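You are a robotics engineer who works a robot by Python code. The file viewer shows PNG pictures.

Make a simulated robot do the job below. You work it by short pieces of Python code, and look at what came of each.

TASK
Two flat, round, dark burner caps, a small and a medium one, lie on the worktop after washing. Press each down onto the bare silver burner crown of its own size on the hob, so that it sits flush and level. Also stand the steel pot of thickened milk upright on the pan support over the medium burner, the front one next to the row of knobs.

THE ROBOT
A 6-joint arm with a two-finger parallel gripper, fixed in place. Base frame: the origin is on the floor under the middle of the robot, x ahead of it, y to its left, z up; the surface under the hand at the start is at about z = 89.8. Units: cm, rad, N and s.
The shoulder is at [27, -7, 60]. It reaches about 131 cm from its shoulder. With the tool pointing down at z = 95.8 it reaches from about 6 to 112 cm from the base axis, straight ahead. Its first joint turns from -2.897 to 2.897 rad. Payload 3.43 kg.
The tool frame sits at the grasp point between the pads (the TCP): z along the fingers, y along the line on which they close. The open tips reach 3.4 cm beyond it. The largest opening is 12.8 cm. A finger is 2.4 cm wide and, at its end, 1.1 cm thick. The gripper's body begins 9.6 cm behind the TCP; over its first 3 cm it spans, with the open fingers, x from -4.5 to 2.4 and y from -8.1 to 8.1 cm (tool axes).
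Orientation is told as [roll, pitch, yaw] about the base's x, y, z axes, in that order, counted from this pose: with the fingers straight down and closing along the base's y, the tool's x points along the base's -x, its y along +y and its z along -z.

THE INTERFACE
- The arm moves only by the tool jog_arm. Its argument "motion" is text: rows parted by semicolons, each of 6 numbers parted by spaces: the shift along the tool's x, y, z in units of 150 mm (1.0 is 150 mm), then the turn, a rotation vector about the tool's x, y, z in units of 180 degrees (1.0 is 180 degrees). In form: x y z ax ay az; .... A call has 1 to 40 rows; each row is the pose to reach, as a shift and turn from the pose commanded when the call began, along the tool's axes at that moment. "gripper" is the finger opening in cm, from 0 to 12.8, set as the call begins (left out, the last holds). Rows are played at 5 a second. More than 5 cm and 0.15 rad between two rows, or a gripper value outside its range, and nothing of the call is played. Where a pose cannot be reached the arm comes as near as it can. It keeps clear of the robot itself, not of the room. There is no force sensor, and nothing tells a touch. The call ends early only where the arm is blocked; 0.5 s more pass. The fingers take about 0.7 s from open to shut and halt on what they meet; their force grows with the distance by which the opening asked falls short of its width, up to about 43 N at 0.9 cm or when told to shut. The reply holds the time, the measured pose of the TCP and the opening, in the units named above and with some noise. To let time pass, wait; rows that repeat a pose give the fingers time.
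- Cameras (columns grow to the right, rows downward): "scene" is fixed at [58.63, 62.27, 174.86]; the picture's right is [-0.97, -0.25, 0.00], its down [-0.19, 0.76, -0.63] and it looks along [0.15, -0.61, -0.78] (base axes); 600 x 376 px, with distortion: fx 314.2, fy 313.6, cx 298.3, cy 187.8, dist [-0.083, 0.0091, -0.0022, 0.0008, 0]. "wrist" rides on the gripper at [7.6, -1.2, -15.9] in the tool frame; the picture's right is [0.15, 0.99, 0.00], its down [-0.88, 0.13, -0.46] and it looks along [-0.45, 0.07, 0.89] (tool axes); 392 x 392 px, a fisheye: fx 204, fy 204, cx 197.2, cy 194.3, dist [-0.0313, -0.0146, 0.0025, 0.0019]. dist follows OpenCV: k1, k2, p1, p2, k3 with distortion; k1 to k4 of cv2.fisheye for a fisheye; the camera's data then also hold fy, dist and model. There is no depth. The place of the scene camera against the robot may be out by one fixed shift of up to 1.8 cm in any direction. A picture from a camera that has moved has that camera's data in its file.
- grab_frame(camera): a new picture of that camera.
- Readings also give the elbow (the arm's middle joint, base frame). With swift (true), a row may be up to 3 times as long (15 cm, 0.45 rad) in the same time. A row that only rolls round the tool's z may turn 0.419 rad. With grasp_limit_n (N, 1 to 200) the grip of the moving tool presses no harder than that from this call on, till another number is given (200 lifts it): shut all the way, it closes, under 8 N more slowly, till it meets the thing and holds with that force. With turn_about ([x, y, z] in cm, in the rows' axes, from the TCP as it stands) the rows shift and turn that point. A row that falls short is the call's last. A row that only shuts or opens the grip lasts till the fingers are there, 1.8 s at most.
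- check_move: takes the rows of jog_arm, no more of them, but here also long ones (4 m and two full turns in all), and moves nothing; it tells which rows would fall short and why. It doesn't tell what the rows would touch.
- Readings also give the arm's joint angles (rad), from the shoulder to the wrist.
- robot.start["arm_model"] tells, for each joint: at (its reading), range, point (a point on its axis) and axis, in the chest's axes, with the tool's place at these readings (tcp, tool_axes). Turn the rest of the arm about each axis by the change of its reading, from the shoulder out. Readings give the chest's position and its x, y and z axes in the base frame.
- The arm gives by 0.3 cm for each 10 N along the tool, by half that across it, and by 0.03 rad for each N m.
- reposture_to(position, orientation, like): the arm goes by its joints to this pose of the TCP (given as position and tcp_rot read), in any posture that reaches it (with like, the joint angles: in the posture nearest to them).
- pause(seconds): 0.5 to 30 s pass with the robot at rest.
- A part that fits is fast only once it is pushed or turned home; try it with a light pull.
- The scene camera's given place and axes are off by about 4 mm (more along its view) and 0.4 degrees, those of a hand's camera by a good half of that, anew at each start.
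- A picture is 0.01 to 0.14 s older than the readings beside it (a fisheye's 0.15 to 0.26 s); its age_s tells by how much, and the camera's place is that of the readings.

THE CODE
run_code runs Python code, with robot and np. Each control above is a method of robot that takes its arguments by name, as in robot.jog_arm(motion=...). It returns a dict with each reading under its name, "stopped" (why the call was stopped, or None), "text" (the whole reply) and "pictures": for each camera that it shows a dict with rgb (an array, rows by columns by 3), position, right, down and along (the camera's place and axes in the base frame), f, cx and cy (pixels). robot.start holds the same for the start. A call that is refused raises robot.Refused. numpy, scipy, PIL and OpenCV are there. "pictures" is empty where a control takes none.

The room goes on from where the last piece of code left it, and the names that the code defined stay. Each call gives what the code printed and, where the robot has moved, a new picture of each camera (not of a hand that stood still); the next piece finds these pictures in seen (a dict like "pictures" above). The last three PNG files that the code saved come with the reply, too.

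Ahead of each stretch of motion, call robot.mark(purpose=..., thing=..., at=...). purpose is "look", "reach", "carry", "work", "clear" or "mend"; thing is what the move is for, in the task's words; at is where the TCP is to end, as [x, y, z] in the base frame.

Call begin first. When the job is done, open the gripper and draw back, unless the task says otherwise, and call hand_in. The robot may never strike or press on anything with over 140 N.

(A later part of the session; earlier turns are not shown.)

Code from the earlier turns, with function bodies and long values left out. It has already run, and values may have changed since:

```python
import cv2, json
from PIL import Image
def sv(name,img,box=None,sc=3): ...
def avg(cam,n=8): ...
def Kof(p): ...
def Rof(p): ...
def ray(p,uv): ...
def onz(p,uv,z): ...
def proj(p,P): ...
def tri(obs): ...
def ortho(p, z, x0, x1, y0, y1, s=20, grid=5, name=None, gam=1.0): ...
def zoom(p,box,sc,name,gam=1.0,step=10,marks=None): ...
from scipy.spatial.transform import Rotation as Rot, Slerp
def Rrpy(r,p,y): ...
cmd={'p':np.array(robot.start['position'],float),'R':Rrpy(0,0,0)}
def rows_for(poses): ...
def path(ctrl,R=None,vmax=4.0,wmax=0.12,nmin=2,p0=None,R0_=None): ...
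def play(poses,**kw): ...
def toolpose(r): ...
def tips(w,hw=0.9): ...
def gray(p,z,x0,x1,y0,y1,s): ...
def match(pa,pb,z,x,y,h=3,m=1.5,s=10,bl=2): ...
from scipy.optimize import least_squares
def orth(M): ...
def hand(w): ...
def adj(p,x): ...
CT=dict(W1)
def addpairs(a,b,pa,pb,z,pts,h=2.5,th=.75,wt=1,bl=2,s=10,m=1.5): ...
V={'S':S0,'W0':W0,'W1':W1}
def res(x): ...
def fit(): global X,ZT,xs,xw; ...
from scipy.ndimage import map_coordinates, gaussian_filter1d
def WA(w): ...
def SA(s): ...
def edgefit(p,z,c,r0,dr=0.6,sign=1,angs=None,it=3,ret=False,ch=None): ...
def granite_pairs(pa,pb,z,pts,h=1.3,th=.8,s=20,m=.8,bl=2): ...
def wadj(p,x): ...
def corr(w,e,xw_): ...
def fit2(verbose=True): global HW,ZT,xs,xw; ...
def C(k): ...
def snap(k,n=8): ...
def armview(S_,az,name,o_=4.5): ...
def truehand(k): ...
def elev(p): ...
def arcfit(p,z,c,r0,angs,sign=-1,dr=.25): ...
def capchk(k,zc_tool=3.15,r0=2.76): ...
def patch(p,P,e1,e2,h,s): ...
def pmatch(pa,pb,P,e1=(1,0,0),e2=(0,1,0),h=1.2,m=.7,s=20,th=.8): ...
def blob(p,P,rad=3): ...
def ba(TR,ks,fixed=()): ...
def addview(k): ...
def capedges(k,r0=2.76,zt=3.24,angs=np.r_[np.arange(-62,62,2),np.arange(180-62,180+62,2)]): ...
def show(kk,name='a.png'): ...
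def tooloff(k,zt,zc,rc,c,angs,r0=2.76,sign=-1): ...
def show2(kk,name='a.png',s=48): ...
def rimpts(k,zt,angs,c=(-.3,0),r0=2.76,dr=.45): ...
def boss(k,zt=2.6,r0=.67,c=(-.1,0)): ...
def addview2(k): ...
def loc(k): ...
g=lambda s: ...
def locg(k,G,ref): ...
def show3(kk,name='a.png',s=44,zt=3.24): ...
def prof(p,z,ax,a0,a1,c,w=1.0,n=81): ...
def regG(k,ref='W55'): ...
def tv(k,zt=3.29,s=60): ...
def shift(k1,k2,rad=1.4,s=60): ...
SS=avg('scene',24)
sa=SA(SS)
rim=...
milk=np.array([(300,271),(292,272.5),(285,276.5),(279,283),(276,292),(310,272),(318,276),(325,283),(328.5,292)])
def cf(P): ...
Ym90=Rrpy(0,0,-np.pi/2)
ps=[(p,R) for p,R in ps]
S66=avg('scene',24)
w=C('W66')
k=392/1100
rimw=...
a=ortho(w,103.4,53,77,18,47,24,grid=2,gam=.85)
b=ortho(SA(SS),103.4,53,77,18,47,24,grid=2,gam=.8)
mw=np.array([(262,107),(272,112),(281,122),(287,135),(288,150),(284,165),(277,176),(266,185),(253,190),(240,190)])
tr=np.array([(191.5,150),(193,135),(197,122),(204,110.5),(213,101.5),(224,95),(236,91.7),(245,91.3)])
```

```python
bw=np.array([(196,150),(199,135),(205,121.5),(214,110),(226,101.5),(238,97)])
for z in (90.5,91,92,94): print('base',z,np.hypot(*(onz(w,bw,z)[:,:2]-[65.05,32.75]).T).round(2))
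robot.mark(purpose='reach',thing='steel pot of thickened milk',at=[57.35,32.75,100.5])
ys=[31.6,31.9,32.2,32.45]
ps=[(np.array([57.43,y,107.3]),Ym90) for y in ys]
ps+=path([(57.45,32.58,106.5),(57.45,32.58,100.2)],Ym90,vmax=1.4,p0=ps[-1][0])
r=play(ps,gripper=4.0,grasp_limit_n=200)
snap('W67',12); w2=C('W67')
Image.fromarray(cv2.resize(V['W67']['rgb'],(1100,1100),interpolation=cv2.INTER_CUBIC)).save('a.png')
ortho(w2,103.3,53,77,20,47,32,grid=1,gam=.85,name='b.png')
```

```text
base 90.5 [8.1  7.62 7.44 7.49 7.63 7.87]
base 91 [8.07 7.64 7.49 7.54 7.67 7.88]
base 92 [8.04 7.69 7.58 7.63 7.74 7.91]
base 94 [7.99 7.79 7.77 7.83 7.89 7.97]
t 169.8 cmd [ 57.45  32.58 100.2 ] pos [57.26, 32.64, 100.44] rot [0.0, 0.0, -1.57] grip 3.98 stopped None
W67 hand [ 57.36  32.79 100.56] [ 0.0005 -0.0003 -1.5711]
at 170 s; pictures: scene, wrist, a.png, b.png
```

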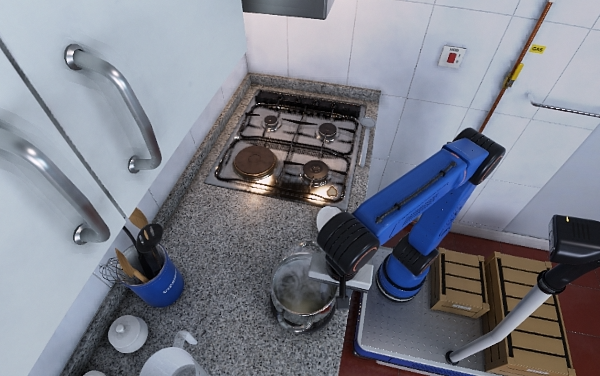

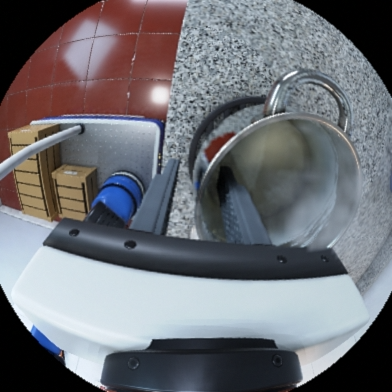

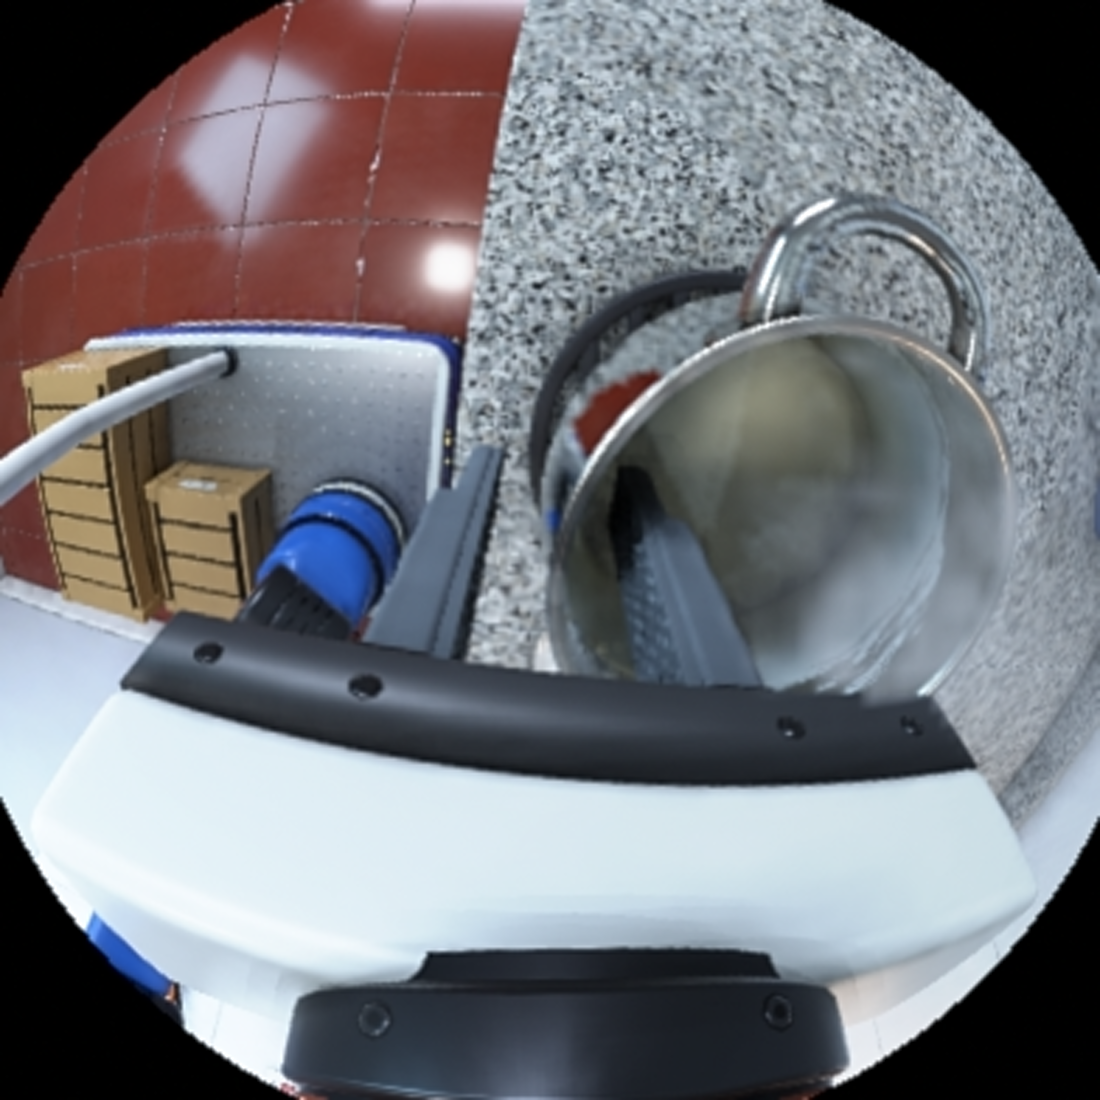

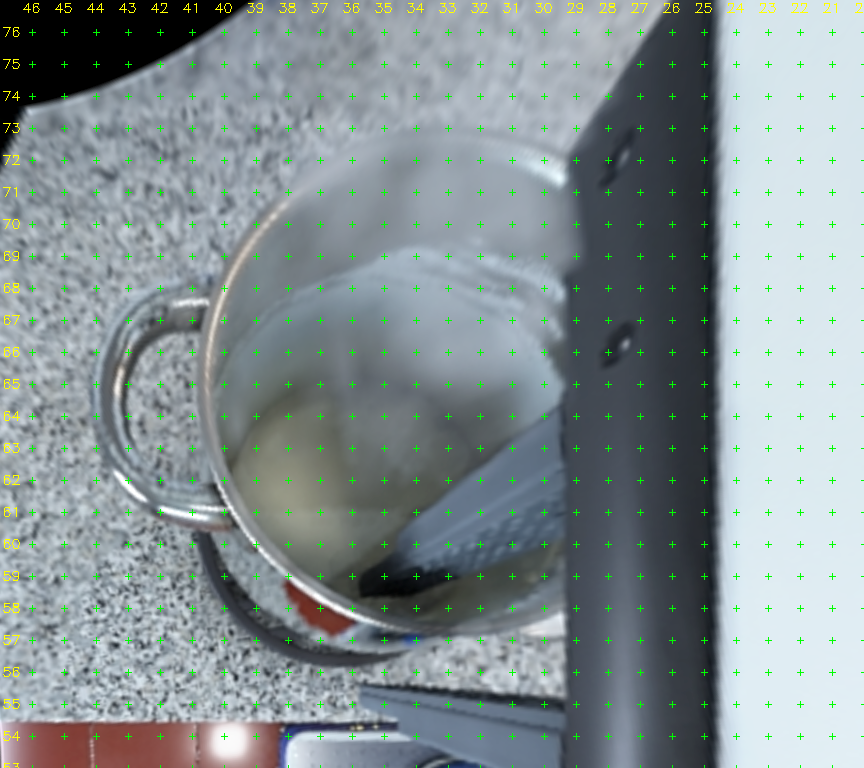

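```python
r=play([(cmd['p'].copy(),cmd['R'])],gripper=0)
snap('W68',12)
ortho(C('W68'),103.3,53,77,20,47,32,grid=1,gam=.85,name='b.png')
S68=avg('scene',12)
Image.fromarray(np.hstack([zoom(s,(260,235,345,340),8,'a.png',gam=.8,step=10) for s in (SS,S68)])).save('a.png')
```

```text
t 170.6 cmd [ 57.45  32.58 100.2 ] pos [57.26, 32.64, 100.42] rot [-0.012, 0.001, -1.568] grip 0.77 stopped None
W68 hand [ 57.3   32.69 100.5 ] [-0.0116 -0.0009 -1.5712]
at 171 s; pictures: scene, wrist, b.png, a.png
```

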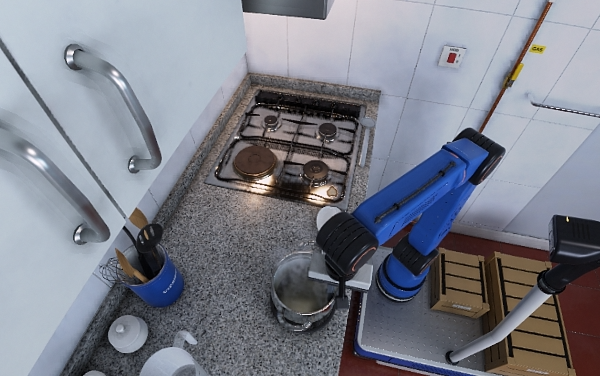

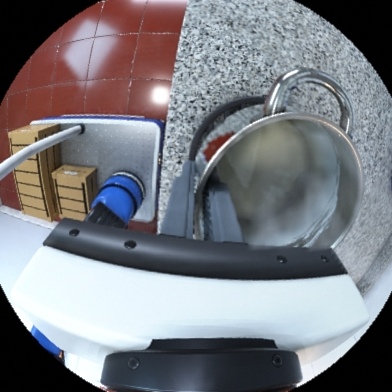

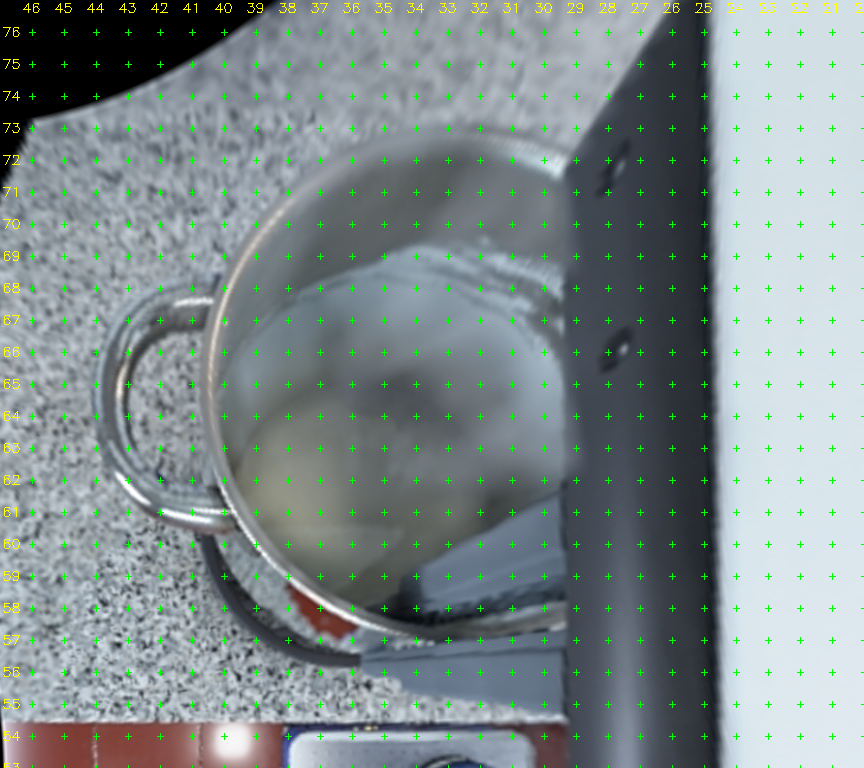

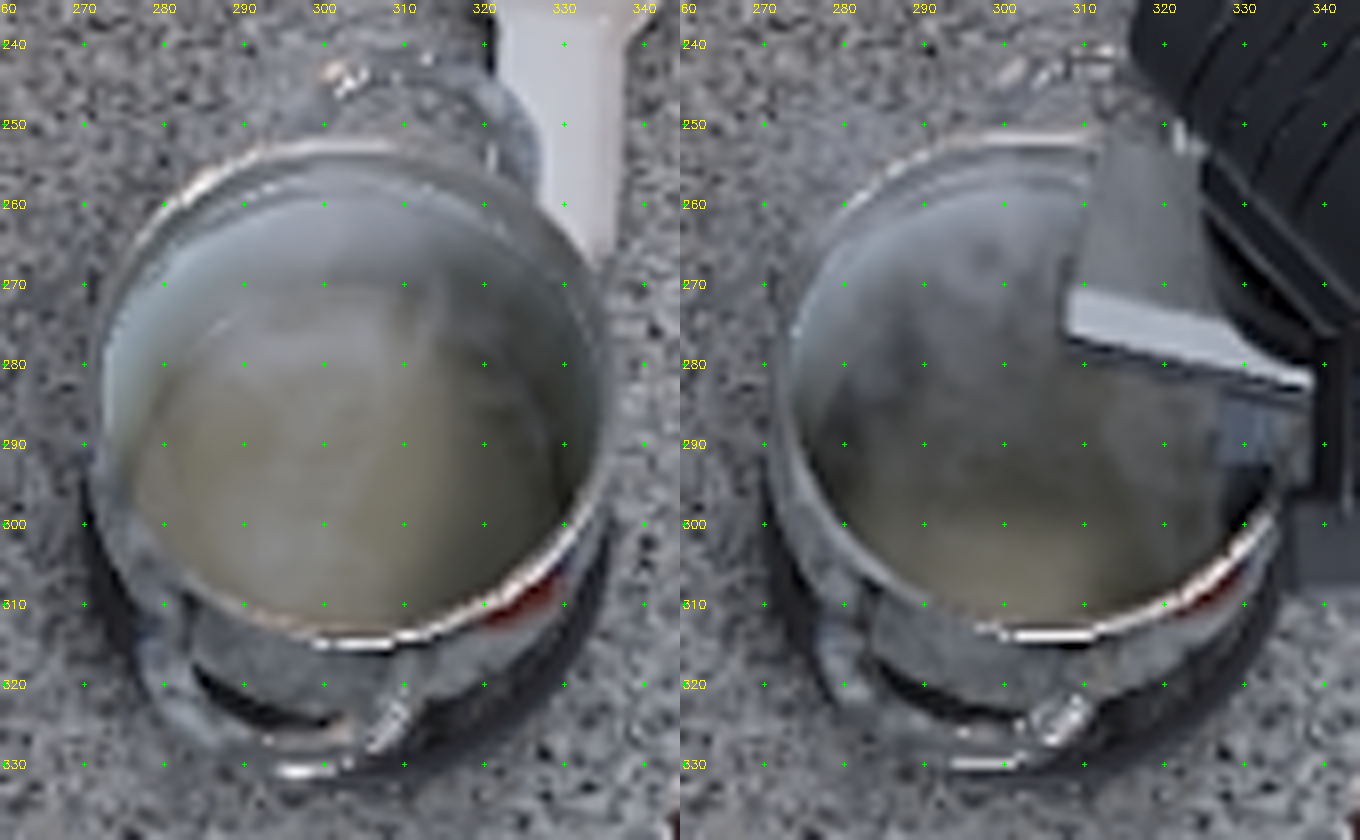

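```python
robot.mark(purpose='carry',thing='steel pot of thickened milk',at=[64.1,-36.4,103.2])
r=play(path([(57.45,32.58,103.7)],vmax=.7))
snap('W69',12); S69=avg('scene',12)
def tool_view(k):
    ct=adj(CT,xw); ct['rgb']=V[k]['rgb']; return ct
Image.fromarray(np.hstack([zoom(V[k],(175,55,375,255),3.4,'a.png',gam=.85,step=20) for k in ('W68','W69')])).save('b.png')
Image.fromarray(np.hstack([zoom(s,(260,235,345,345),8,'a.png',gam=.8,step=10) for s in (S68,S69)])).save('a.png')
```

```text
t 172.5 cmd [ 57.45  32.58 103.7 ] pos [57.21, 32.66, 103.94] rot [-0.003, -0.003, -1.569] grip 0.77 stopped None
W69 hand [ 57.36  32.69 104.05] [-0.0021 -0.0052 -1.5698]
at 172 s; pictures: scene, wrist, b.png, a.png
```

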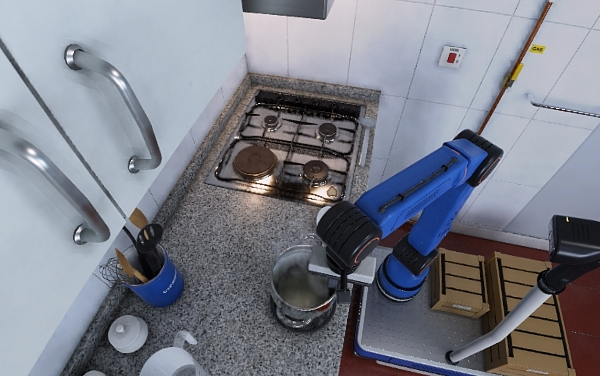

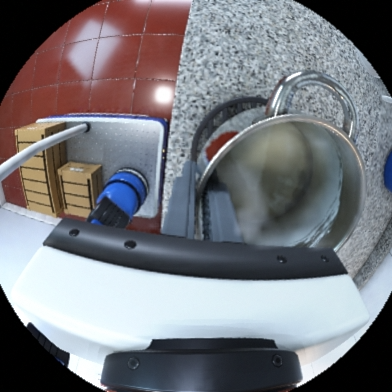

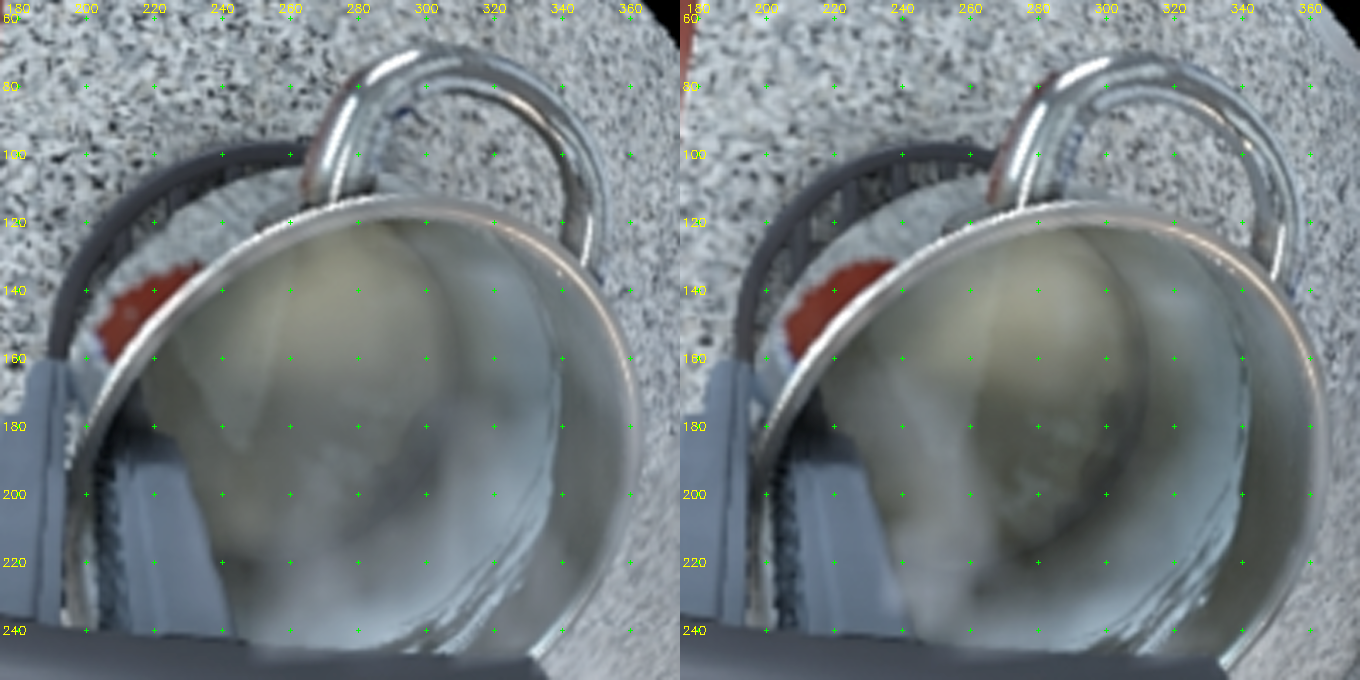

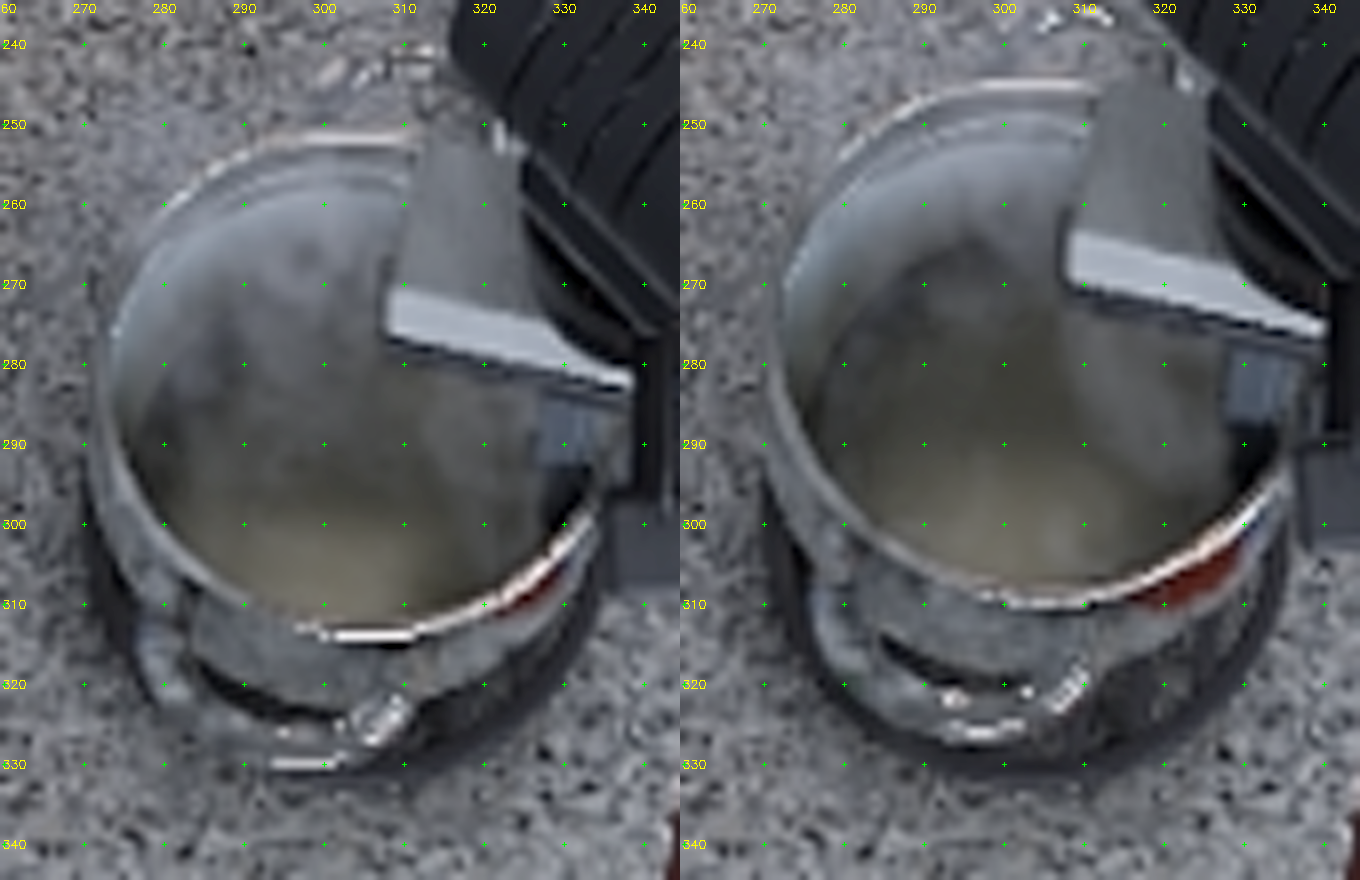

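```python
from scipy.ndimage import gaussian_filter
PC=np.array([65.1,32.88,103.3])
p67,R67=hand(V['W67'])
ang=np.radians(np.arange(-5,168,1.5)); rr=np.linspace(7.3,7.95,9)
A_,R_=np.meshgrid(ang,rr); Q=np.c_[(R_*np.cos(A_)).ravel(),(R_*np.sin(A_)).ravel(),np.zeros(A_.size)]
def samp(k,Pt,sg=.6):
    uv=proj(tool_view(k),Pt); g=gaussian_filter(V[k]['rgb'].astype(float).mean(2),sg)
    v=map_coordinates(g,[uv[:,1],uv[:,0]],order=3).reshape(A_.shape); v=v-v.mean(0); return (v/(v.std(0)+6)).ravel()
def potpose(k,x0=None):
    piv=np.array([-7.7,0,0])
    def T(x,Q): return ((Rot.from_rotvec(x[3:]).apply(Q-piv)+piv+x[:3]+PC)-p67)@R67
    x=np.zeros(6) if x0 is None else x0
    for sg in (1.6,1.0,.6):
        ref=samp('W67',T(np.zeros(6),Q),sg)
        x=least_squares(lambda x:np.r_[samp(k,T(x,Q),sg)-ref,x/[.05,.05,.1,.02,.2,.005]],x,loss='soft_l1',f_scale=.4,diff_step=None,x_scale=[1,1,1,.1,.1,.1]).x
    c=T(x,np.zeros((1,3)))[0]; n=T(x,np.array([[0,0,1.]]))[0]-c
    p,R=hand(V[k]); print(k,x.round(3),'rim centre',(p+R@c).round(2),'axis',(R@n).round(3)); return c,n,x
for k in ('W68','W69'): cT,nT,xx=potpose(k)
print(cT,nT)
# overlay in scene
p,R=hand(V['W69']); c=p+R@cT; n=R@nT
def circ(c,n,r,h=0):
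    a=np.cross(n,[0,1,0]); a/=np.linalg.norm(a); b=np.cross(n,a); t=np.radians(np.arange(0,360,5))
    return c+h*n+r*(np.cos(t)[:,None]*a+np.sin(t)[:,None]*b)
a=zoom(S69,(260,235,345,345),8,'a.png',gam=.8,step=0,marks=np.r_[proj(SA(S69),circ(c,n,7.75)),proj(SA(S69),circ(c,n,7.0,-12.3))])
b=zoom(SS,(260,235,345,345),8,'a.png',gam=.8,step=0,marks=np.r_[proj(SA(SS),circ(PC,np.array([0,0,1.]),7.75)),proj(SA(SS),circ(PC,np.array([0,0,1.]),7.0,-12.3))])
Image.fromarray(np.hstack([b,a])).save('a.png')
zoom(V['W69'],(175,55,375,255),5,'b.png',gam=.85,step=0,marks=np.r_[proj(C('W69'),circ(c,n,7.9)),proj(C('W69'),circ(c,n,7.0,-12.3))]);
```

```text
W68 [-0.098  0.003 -0.003  0.003 -0.027 -0.   ] rim centre [ 64.97  32.78 103.35] axis [-0.015 -0.002  1.   ]
W69 [-0.104 -0.107 -0.016 -0.    -0.061 -0.005] rim centre [ 64.99  32.66 107.22] axis [-0.058  0.005  0.998]
[-0.05655825  7.61810427 -3.18670046] [ 0.00013824 -0.06054836 -0.99816526]
at 172 s; pictures: a.png, b.png
```

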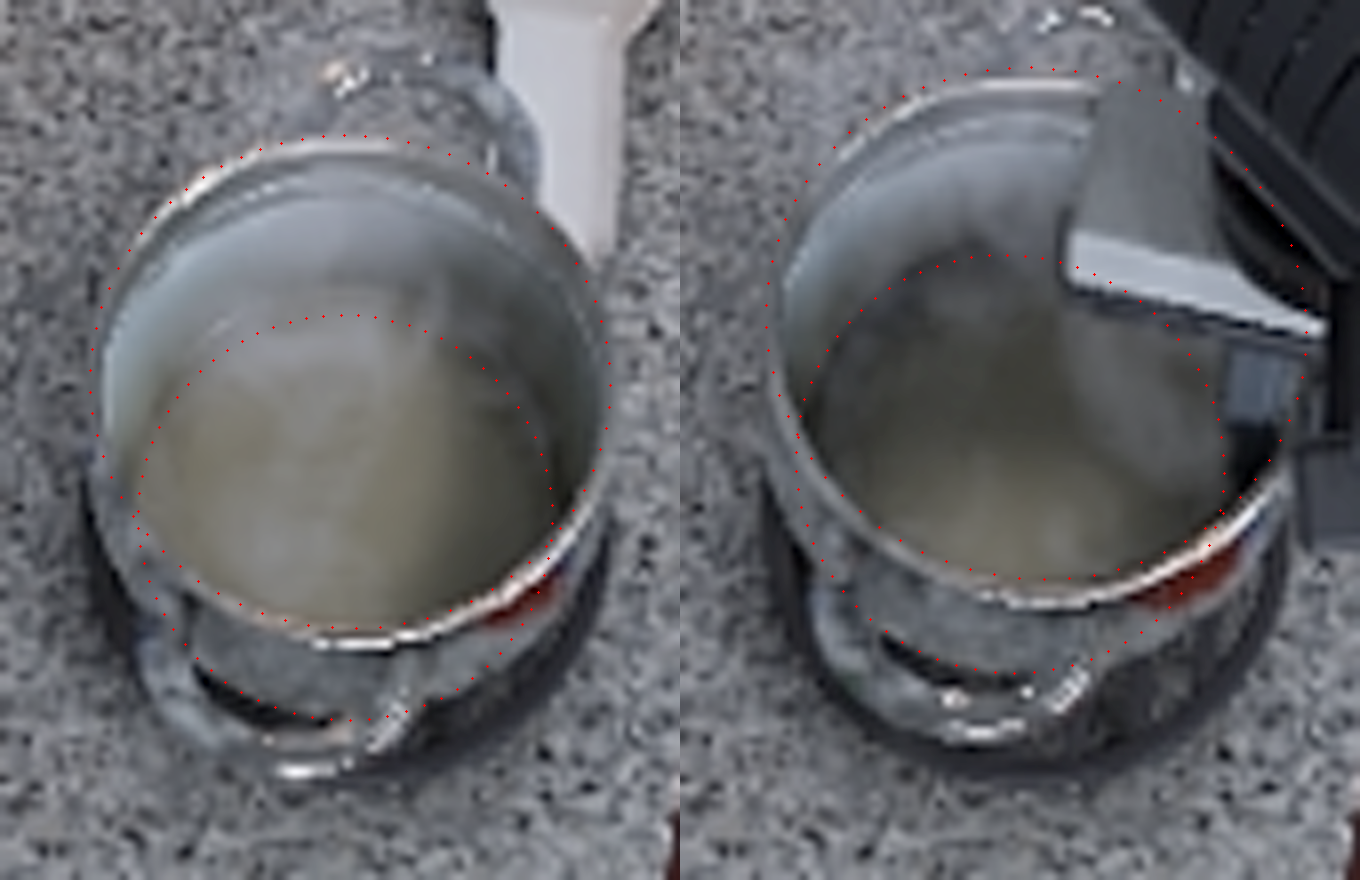

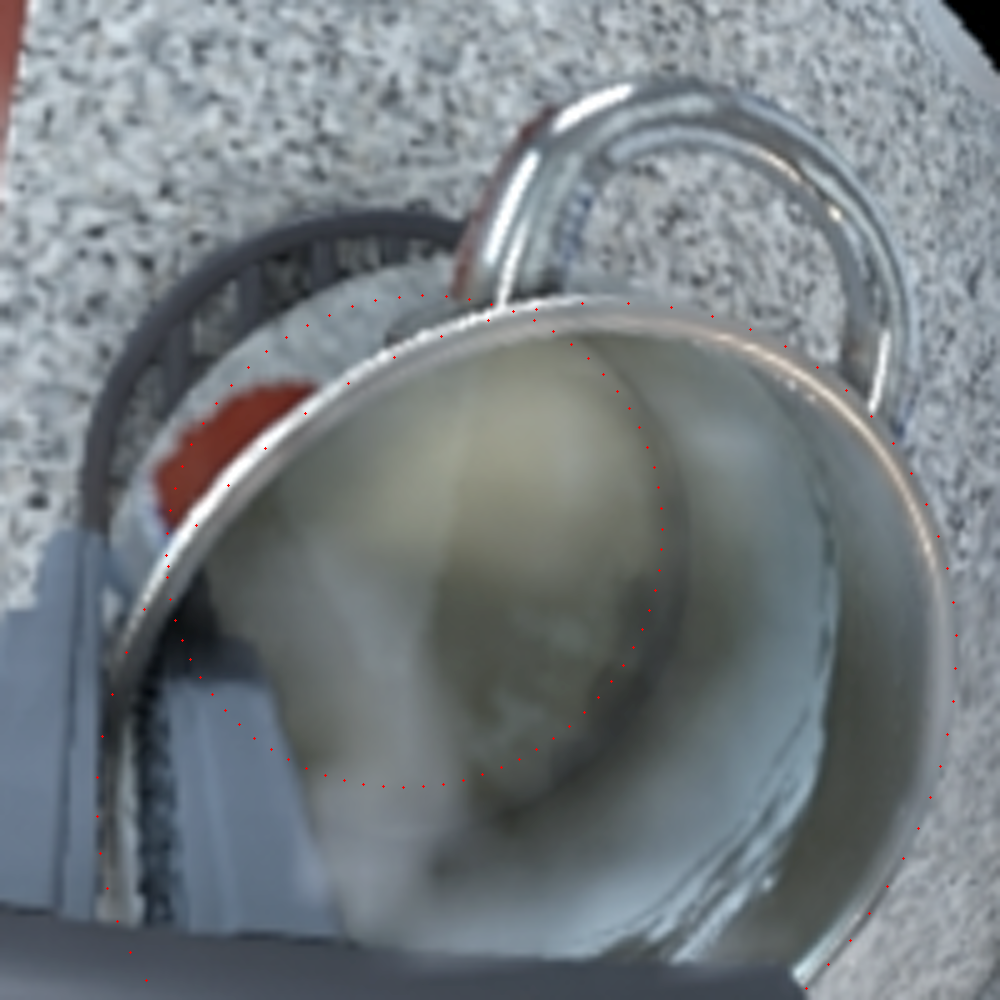

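```python
Rf=Rot.from_rotvec([0.003,0.058,0]).as_matrix()@Ym90
tgt=np.array([71.8,-36.4,93.1+12.3])
pf=tgt-Rf@cT; print('final TCP',pf.round(2),'axis',(Rf@nT).round(3))
pc=pf-[-0.12,0.17,0.33]
robot.mark(purpose='carry',thing='steel pot of thickened milk',at=pf.round(1).tolist())
ctrl=[(57.45,32.58,107.5),(58,28,107.3),(61,0,106),(pc[0],-32,106.8),(pc[0],pc[1],107.3),(pc[0],pc[1],pc[2]+1.6)]
ps=path(ctrl,Rf,vmax=2.9); print(len(ps))
print(np.array([np.r_[p,(p+[0,0,.33]+R@(cT-12.3*nT))] for p,R in ps]).round(1)[::2])
print(robot.check_move(motion=rows_for(ps))['text'])
```

```text
final TCP [ 64.01 -36.33 102.66] axis [-0.003 -0.003  1.   ]
33
[[ 57.5  32.6 103.7  65.8  32.5  95. ]
 [ 57.5  32.4 104.6  65.8  32.4  95.8]
 [ 57.7  30.1 105.9  66.1  30.1  97.2]
 [ 58.2  25.5 106.5  66.5  25.4  97.7]
 [ 58.8  19.8 106.7  67.1  19.7  97.8]
 [ 59.4  14.  106.7  67.6  14.   97.8]
 [ 60.    8.2 106.7  68.2   8.2  97.8]
 [ 60.6   2.5 106.7  68.7   2.4  97.7]
 [ 61.2  -3.3 106.7  69.3  -3.3  97.7]
 [ 61.7  -9.  106.6  69.8  -9.1  97.6]
 [ 62.3 -14.8 106.6  70.3 -14.9  97.5]
 [ 62.8 -20.6 106.6  70.8 -20.6  97.4]
 [ 63.3 -26.3 106.4  71.3 -26.4  97.3]
 [ 63.8 -31.7 106.2  71.7 -31.8  97. ]
 [ 64.1 -35.4 105.4  71.9 -35.5  96.2]
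 [ 64.1 -36.5 104.2  72.  -36.5  95. ]
 [ 64.1 -36.5 103.9  72.  -36.5  94.7]]
every row is in reach
at 172 s; pictures: scene, wrist
```

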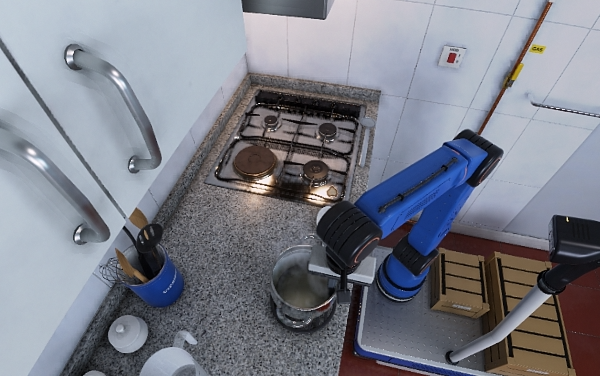

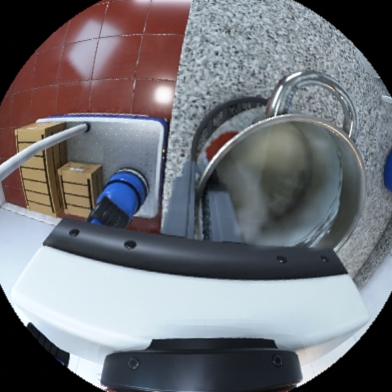

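```python
r=play(ps)
snap('W70',12); S70=avg('scene',16)
cT,nT,xx=potpose('W70',xx)
p,R=hand(V['W70']); c=p+R@cT; n=R@nT
zoom(S70,(290,85,370,165),11,'a.png',gam=.75,step=0,marks=np.r_[proj(SA(S70),circ(c,n,7.75)),proj(SA(S70),circ(c,n,7.3,-12.3))])
Image.fromarray(cv2.resize(V['W70']['rgb'],(1000,1000),interpolation=cv2.INTER_CUBIC)).save('b.png')
```

```text
t 179.8 cmd [ 64.13 -36.5  103.93] pos [63.98, -36.4, 104.23] rot [-0.059, 0.003, -1.574] grip 0.76 stopped None
W70 hand [ 63.84 -36.42 104.19] [-0.0604  0.0014 -1.5765]
W70 [ 0.019  0.013 -0.686  0.111 -0.073  0.   ] rim centre [ 71.71 -36.4  106.32] axis [-0.013 -0.113  0.994]
at 180 s; pictures: scene, wrist, a.png, b.png
```

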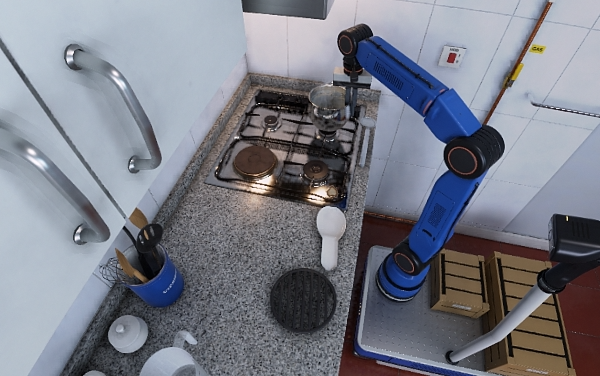

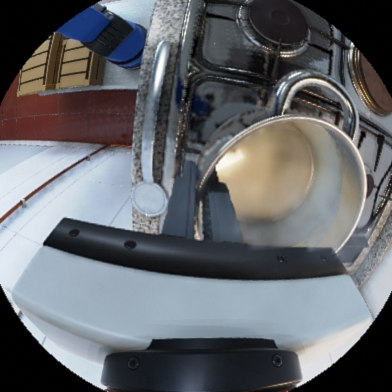

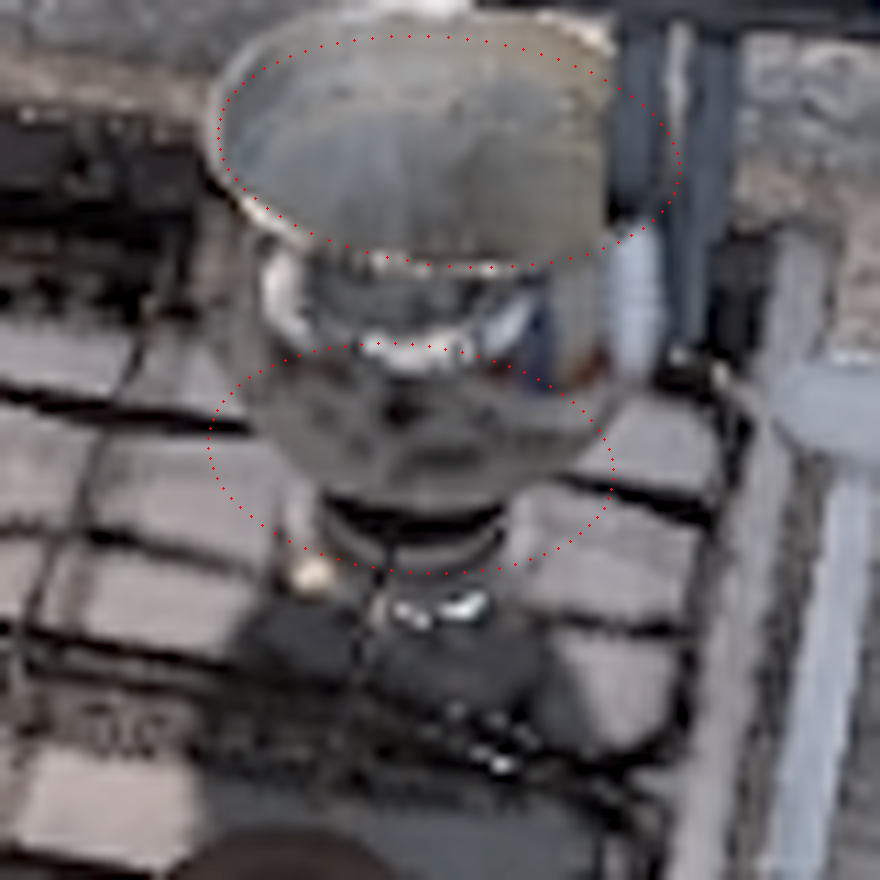

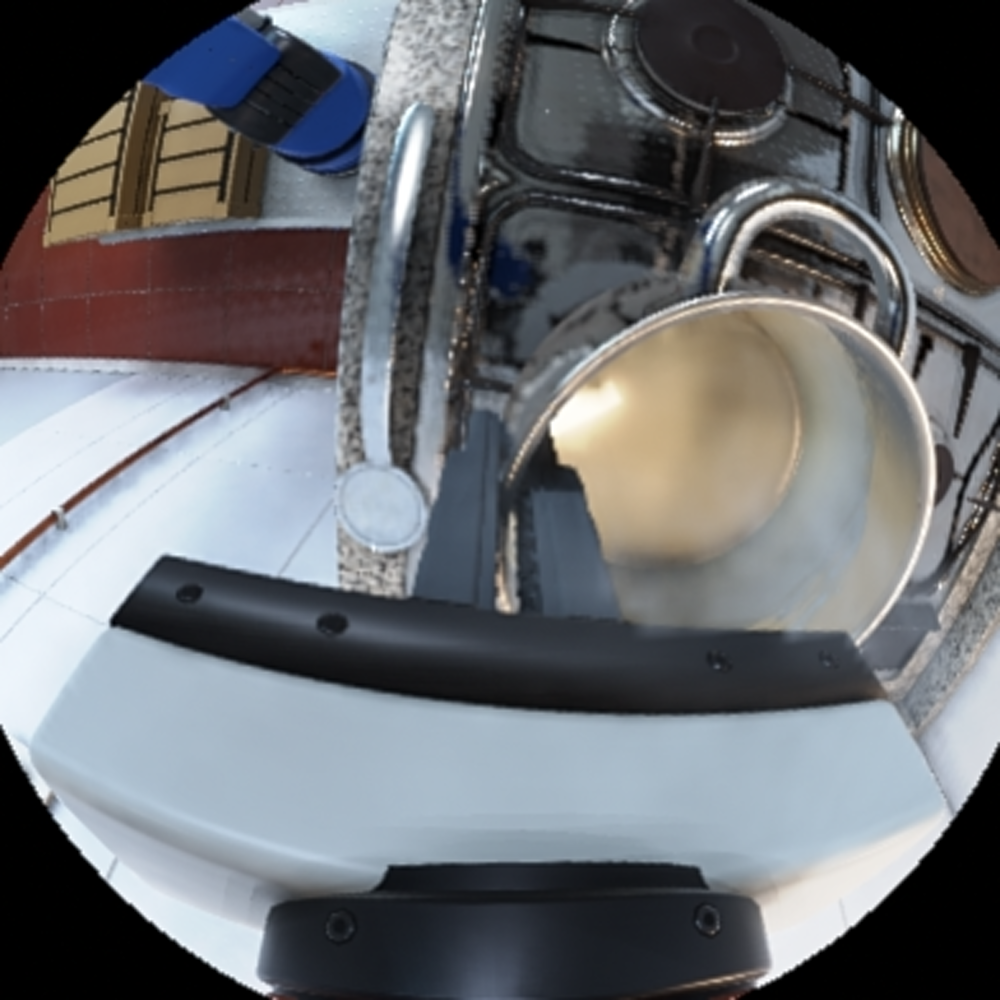

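```python
cT,nT,xx=potpose('W69')
p,R=hand(V['W70']); c=p+R@cT; n=R@nT; print(c.round(2),n.round(3))
a=zoom(S70,(298,78,362,150),11,'a.png',gam=.75,step=5,marks=np.r_[proj(SA(S70),circ(c,n,7.75)),proj(SA(S70),circ(c,n,7.0,-12.3))])
b=zoom(S70,(298,78,362,150),11,'a.png',gam=.75,step=0)
Image.fromarray(np.hstack([a,b])).save('a.png')
Image.fromarray(np.hstack([zoom(V[k],(175,55,375,255),3.6,'b.png',gam=.85,step=0,marks=proj(tool_view(k),circ(cT,nT,7.75))) for k in ('W69','W70')])).save('b.png')
zoom(S70,(260,255,345,345),9,'c.png',gam=.6,step=10);
```

```text
W69 [-0.104 -0.107 -0.016 -0.    -0.061 -0.005] rim centre [ 64.99  32.66 107.22] axis [-0.058  0.005  0.998]
[ 71.63 -36.52 106.91] [-0.    -0.001  1.   ]
at 180 s; pictures: a.png, b.png, c.png
```

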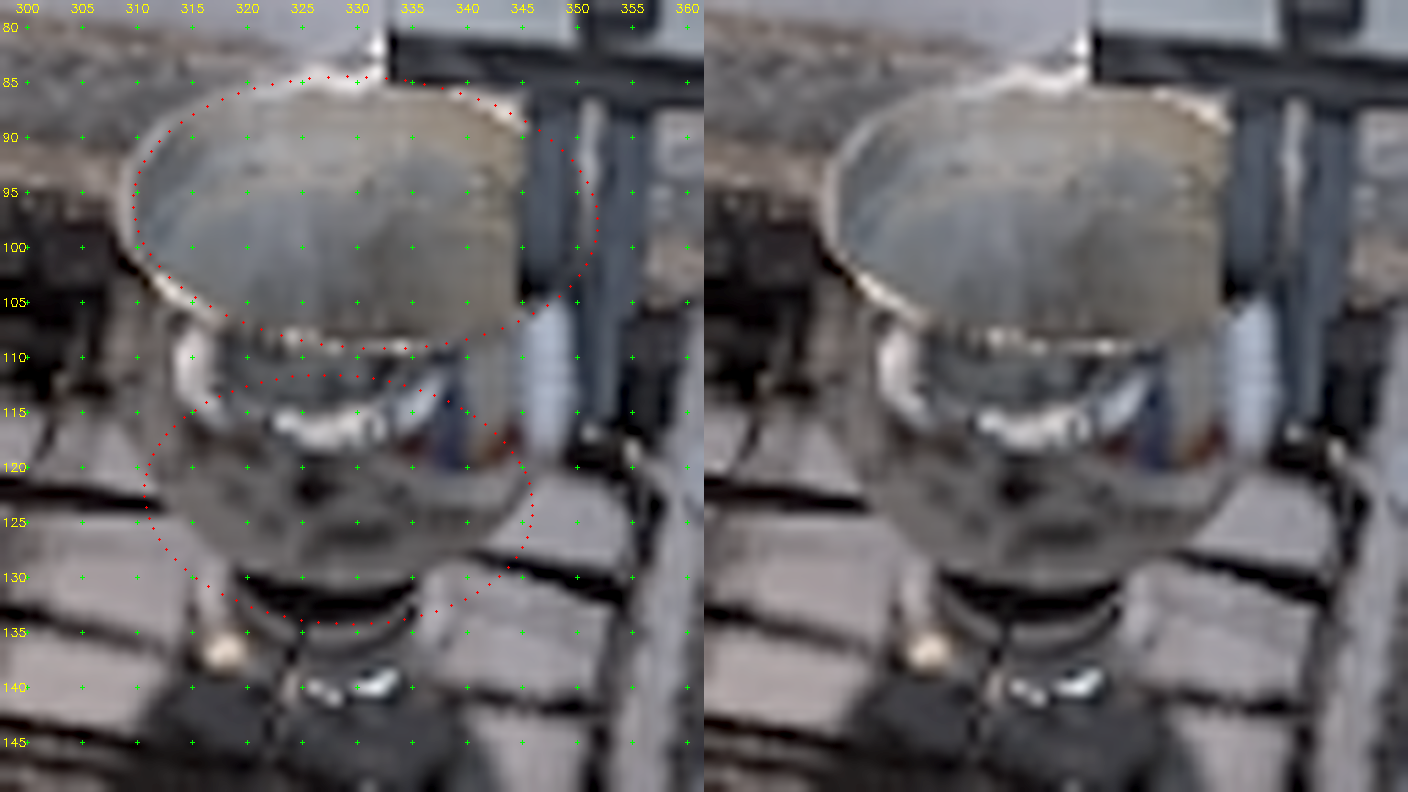

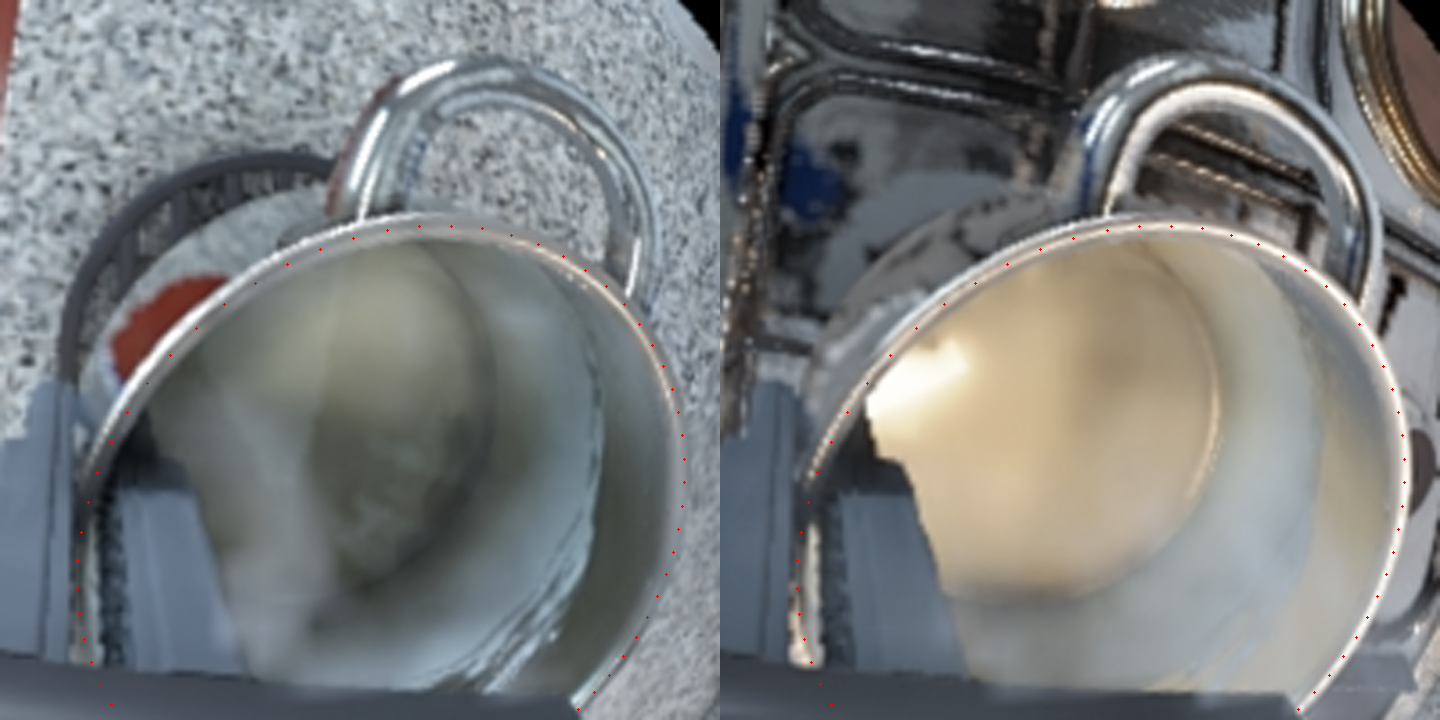

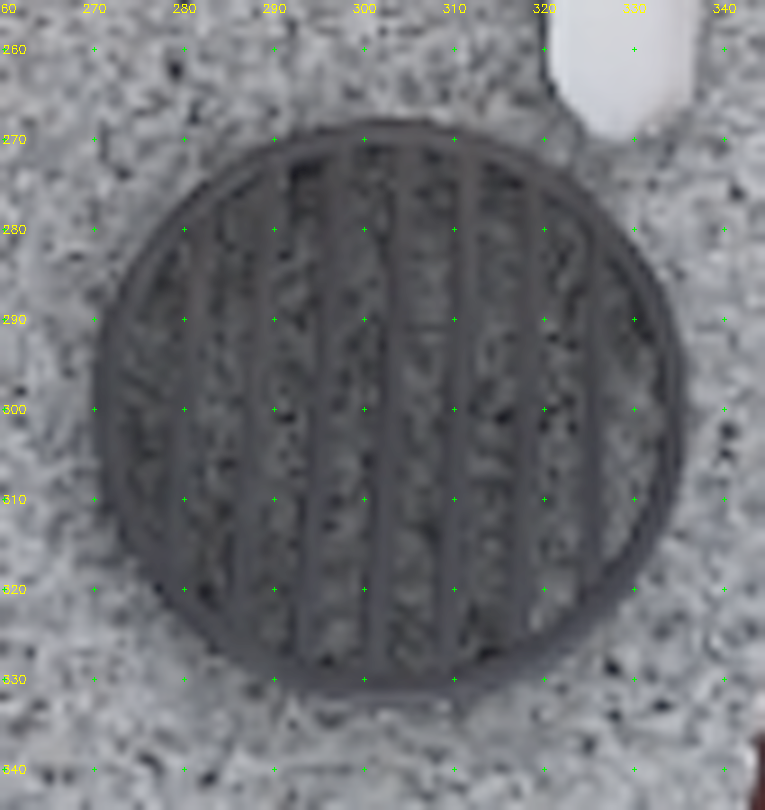

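```python
s7=SA(S70)
bs=np.array([(312.8,122),(315.2,126),(319,128.8),(323,130.2),(328,130.6),(333,130),(338,128.2),(342,125.6),(344.8,122.3)])
for h in (10,10.5,11,11.5,12): print(h,np.hypot(*(onz(s7,bs,106.9-h)[:,:2]-[71.85,-36.5]).T).round(2))
# wrist outline of the base in W69
bw=(np.array([(120,500),(150,437),(200,375),(260,322),(330,283),(400,262)])+.5)/5-.5+[175,55]
p9,R9=hand(V['W69']); c9=p9+R9@cT; n9=R9@nT; w9=C('W69')
for h in (10,10.5,11,11.5,12):
    o=np.array(w9['position']); D=onz(w9,bw,95.)-o; b0=c9-h*n9; t=((b0-o)@n9)/(D@n9); print('w',h,np.linalg.norm(o+t[:,None]*D-b0,axis=1).round(2))
tv_=np.array([(303,267.7),(290,270.5),(279,278),(272,289),(269.8,300),(272,312),(333,312),(335.5,299),(333,287),(326,277),(316,270.3)])
tw=(np.array([(85,480),(95,410),(130,342),(190,280),(260,233),(340,210),(420,210)])+.5)/5-.5+[175,55]
for z in (90,90.5,91,91.5,92,92.5): print('trivet',z,cf(onz(s7,tv_,z)),cf(onz(w9,tw,z)))
# pan support height, from two wrist views of the prongs
for z in (92.6,92.9,93.2,93.5):
    print(z,[ (lambda t,v:round(float(t[v.argmin()]),2))(*prof(C(k),z,'y',-42.5,-41.2,71.9,w=.8)) for k in ('W55','W56','W61','W64')])
```

```text
10 [6.61 7.2  7.61 7.73 7.59 7.36 7.03 6.84 6.83]
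10.5 [6.36 6.78 7.09 7.16 7.01 6.8  6.57 6.53 6.72]
11 [6.17 6.38 6.57 6.6  6.43 6.26 6.13 6.27 6.67]
11.5 [6.03 6.01 6.07 6.03 5.84 5.72 5.73 6.05 6.68]
12 [5.95 5.69 5.58 5.47 5.26 5.19 5.35 5.89 6.74]
w 10 [8.31 8.17 8.   7.96 7.97 8.02]
w 10.5 [8.3  8.13 7.94 7.9  7.92 7.99]
w 11 [8.3  8.1  7.89 7.84 7.86 7.95]
w 11.5 [8.29 8.07 7.83 7.77 7.81 7.92]
w 12 [8.29 8.04 7.78 7.71 7.76 7.89]
trivet 90 (array([65.14, 32.53,  8.99]), np.float64(0.067)) (array([65.9 , 32.4 ,  9.46]), np.float64(0.038))
trivet 90.5 (array([65.1 , 32.7 ,  8.94]), np.float64(0.067)) (array([65.74, 32.52,  9.3 ]), np.float64(0.037))
trivet 91 (array([65.07, 32.87,  8.88]), np.float64(0.066)) (array([65.57, 32.65,  9.14]), np.float64(0.037))
trivet 91.5 (array([65.03, 33.04,  8.83]), np.float64(0.066)) (array([65.41, 32.77,  8.98]), np.float64(0.036))
trivet 92 (array([65.  , 33.21,  8.78]), np.float64(0.066)) (array([65.24, 32.9 ,  8.82]), np.float64(0.035))
trivet 92.5 (array([64.96, 33.39,  8.73]), np.float64(0.065)) (array([65.08, 33.03,  8.66]), np.float64(0.035))
92.6 [71.8, 71.88, 71.94, 71.86]
92.9 [71.8, 71.8, 71.84, 71.76]
93.2 [71.8, 71.72, 71.76, 71.66]
93.5 [71.8, 71.64, 71.66, 71.54]
at 180 s; pictures: none, as the robot has not moved
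```

```python
robot.mark(purpose='carry',thing='steel pot of thickened milk',at=[64.05,-36.35,101.8])
zs=[103.8,103.45,103.0,102.55,102.15,101.85,101.6,101.4,101.22,101.1]
xs=np.linspace(0,1,10).clip(0,.5)*2
r=play([(np.array([64.13+.1*u,-36.5+.08*u,z]),Rf) for z,u in zip(zs,xs)])
snap('W71',12); S71=avg('scene',16)
p,R=hand(V['W71']); c=p+R@cT; n=R@nT; print(c.round(2),n.round(3))
a=zoom(S71,(298,82,362,150),11,'a.png',gam=.75,step=0,marks=np.r_[proj(SA(S71),circ(c,n,7.75)),proj(SA(S71),circ(np.array([71.8,-36.4,93.1]),np.array([0,0,1.]),6.1))])
b=zoom(S71,(298,82,362,150),11,'a.png',gam=.75,step=0)
Image.fromarray(np.hstack([a,b])).save('a.png')
Image.fromarray(np.hstack([zoom(V[k],(175,55,375,255),3.6,'b.png',gam=.85,step=0,marks=proj(tool_view(k),circ(cT,nT,7.75))) for k in ('W70','W71')])).save('b.png')
```

```text
t 182.0 cmd [ 64.23 -36.42 101.1 ] pos [64.15, -36.28, 102.25] rot [-0.041, 0.0, -1.573] grip 0.76 stopped None
W71 hand [ 64.23 -36.19 102.31] [-0.0446 -0.0018 -1.5769]
[ 71.99 -36.29 105.15] [-0.016  0.002  1.   ]
at 182 s; pictures: scene, wrist, a.png, b.png
```

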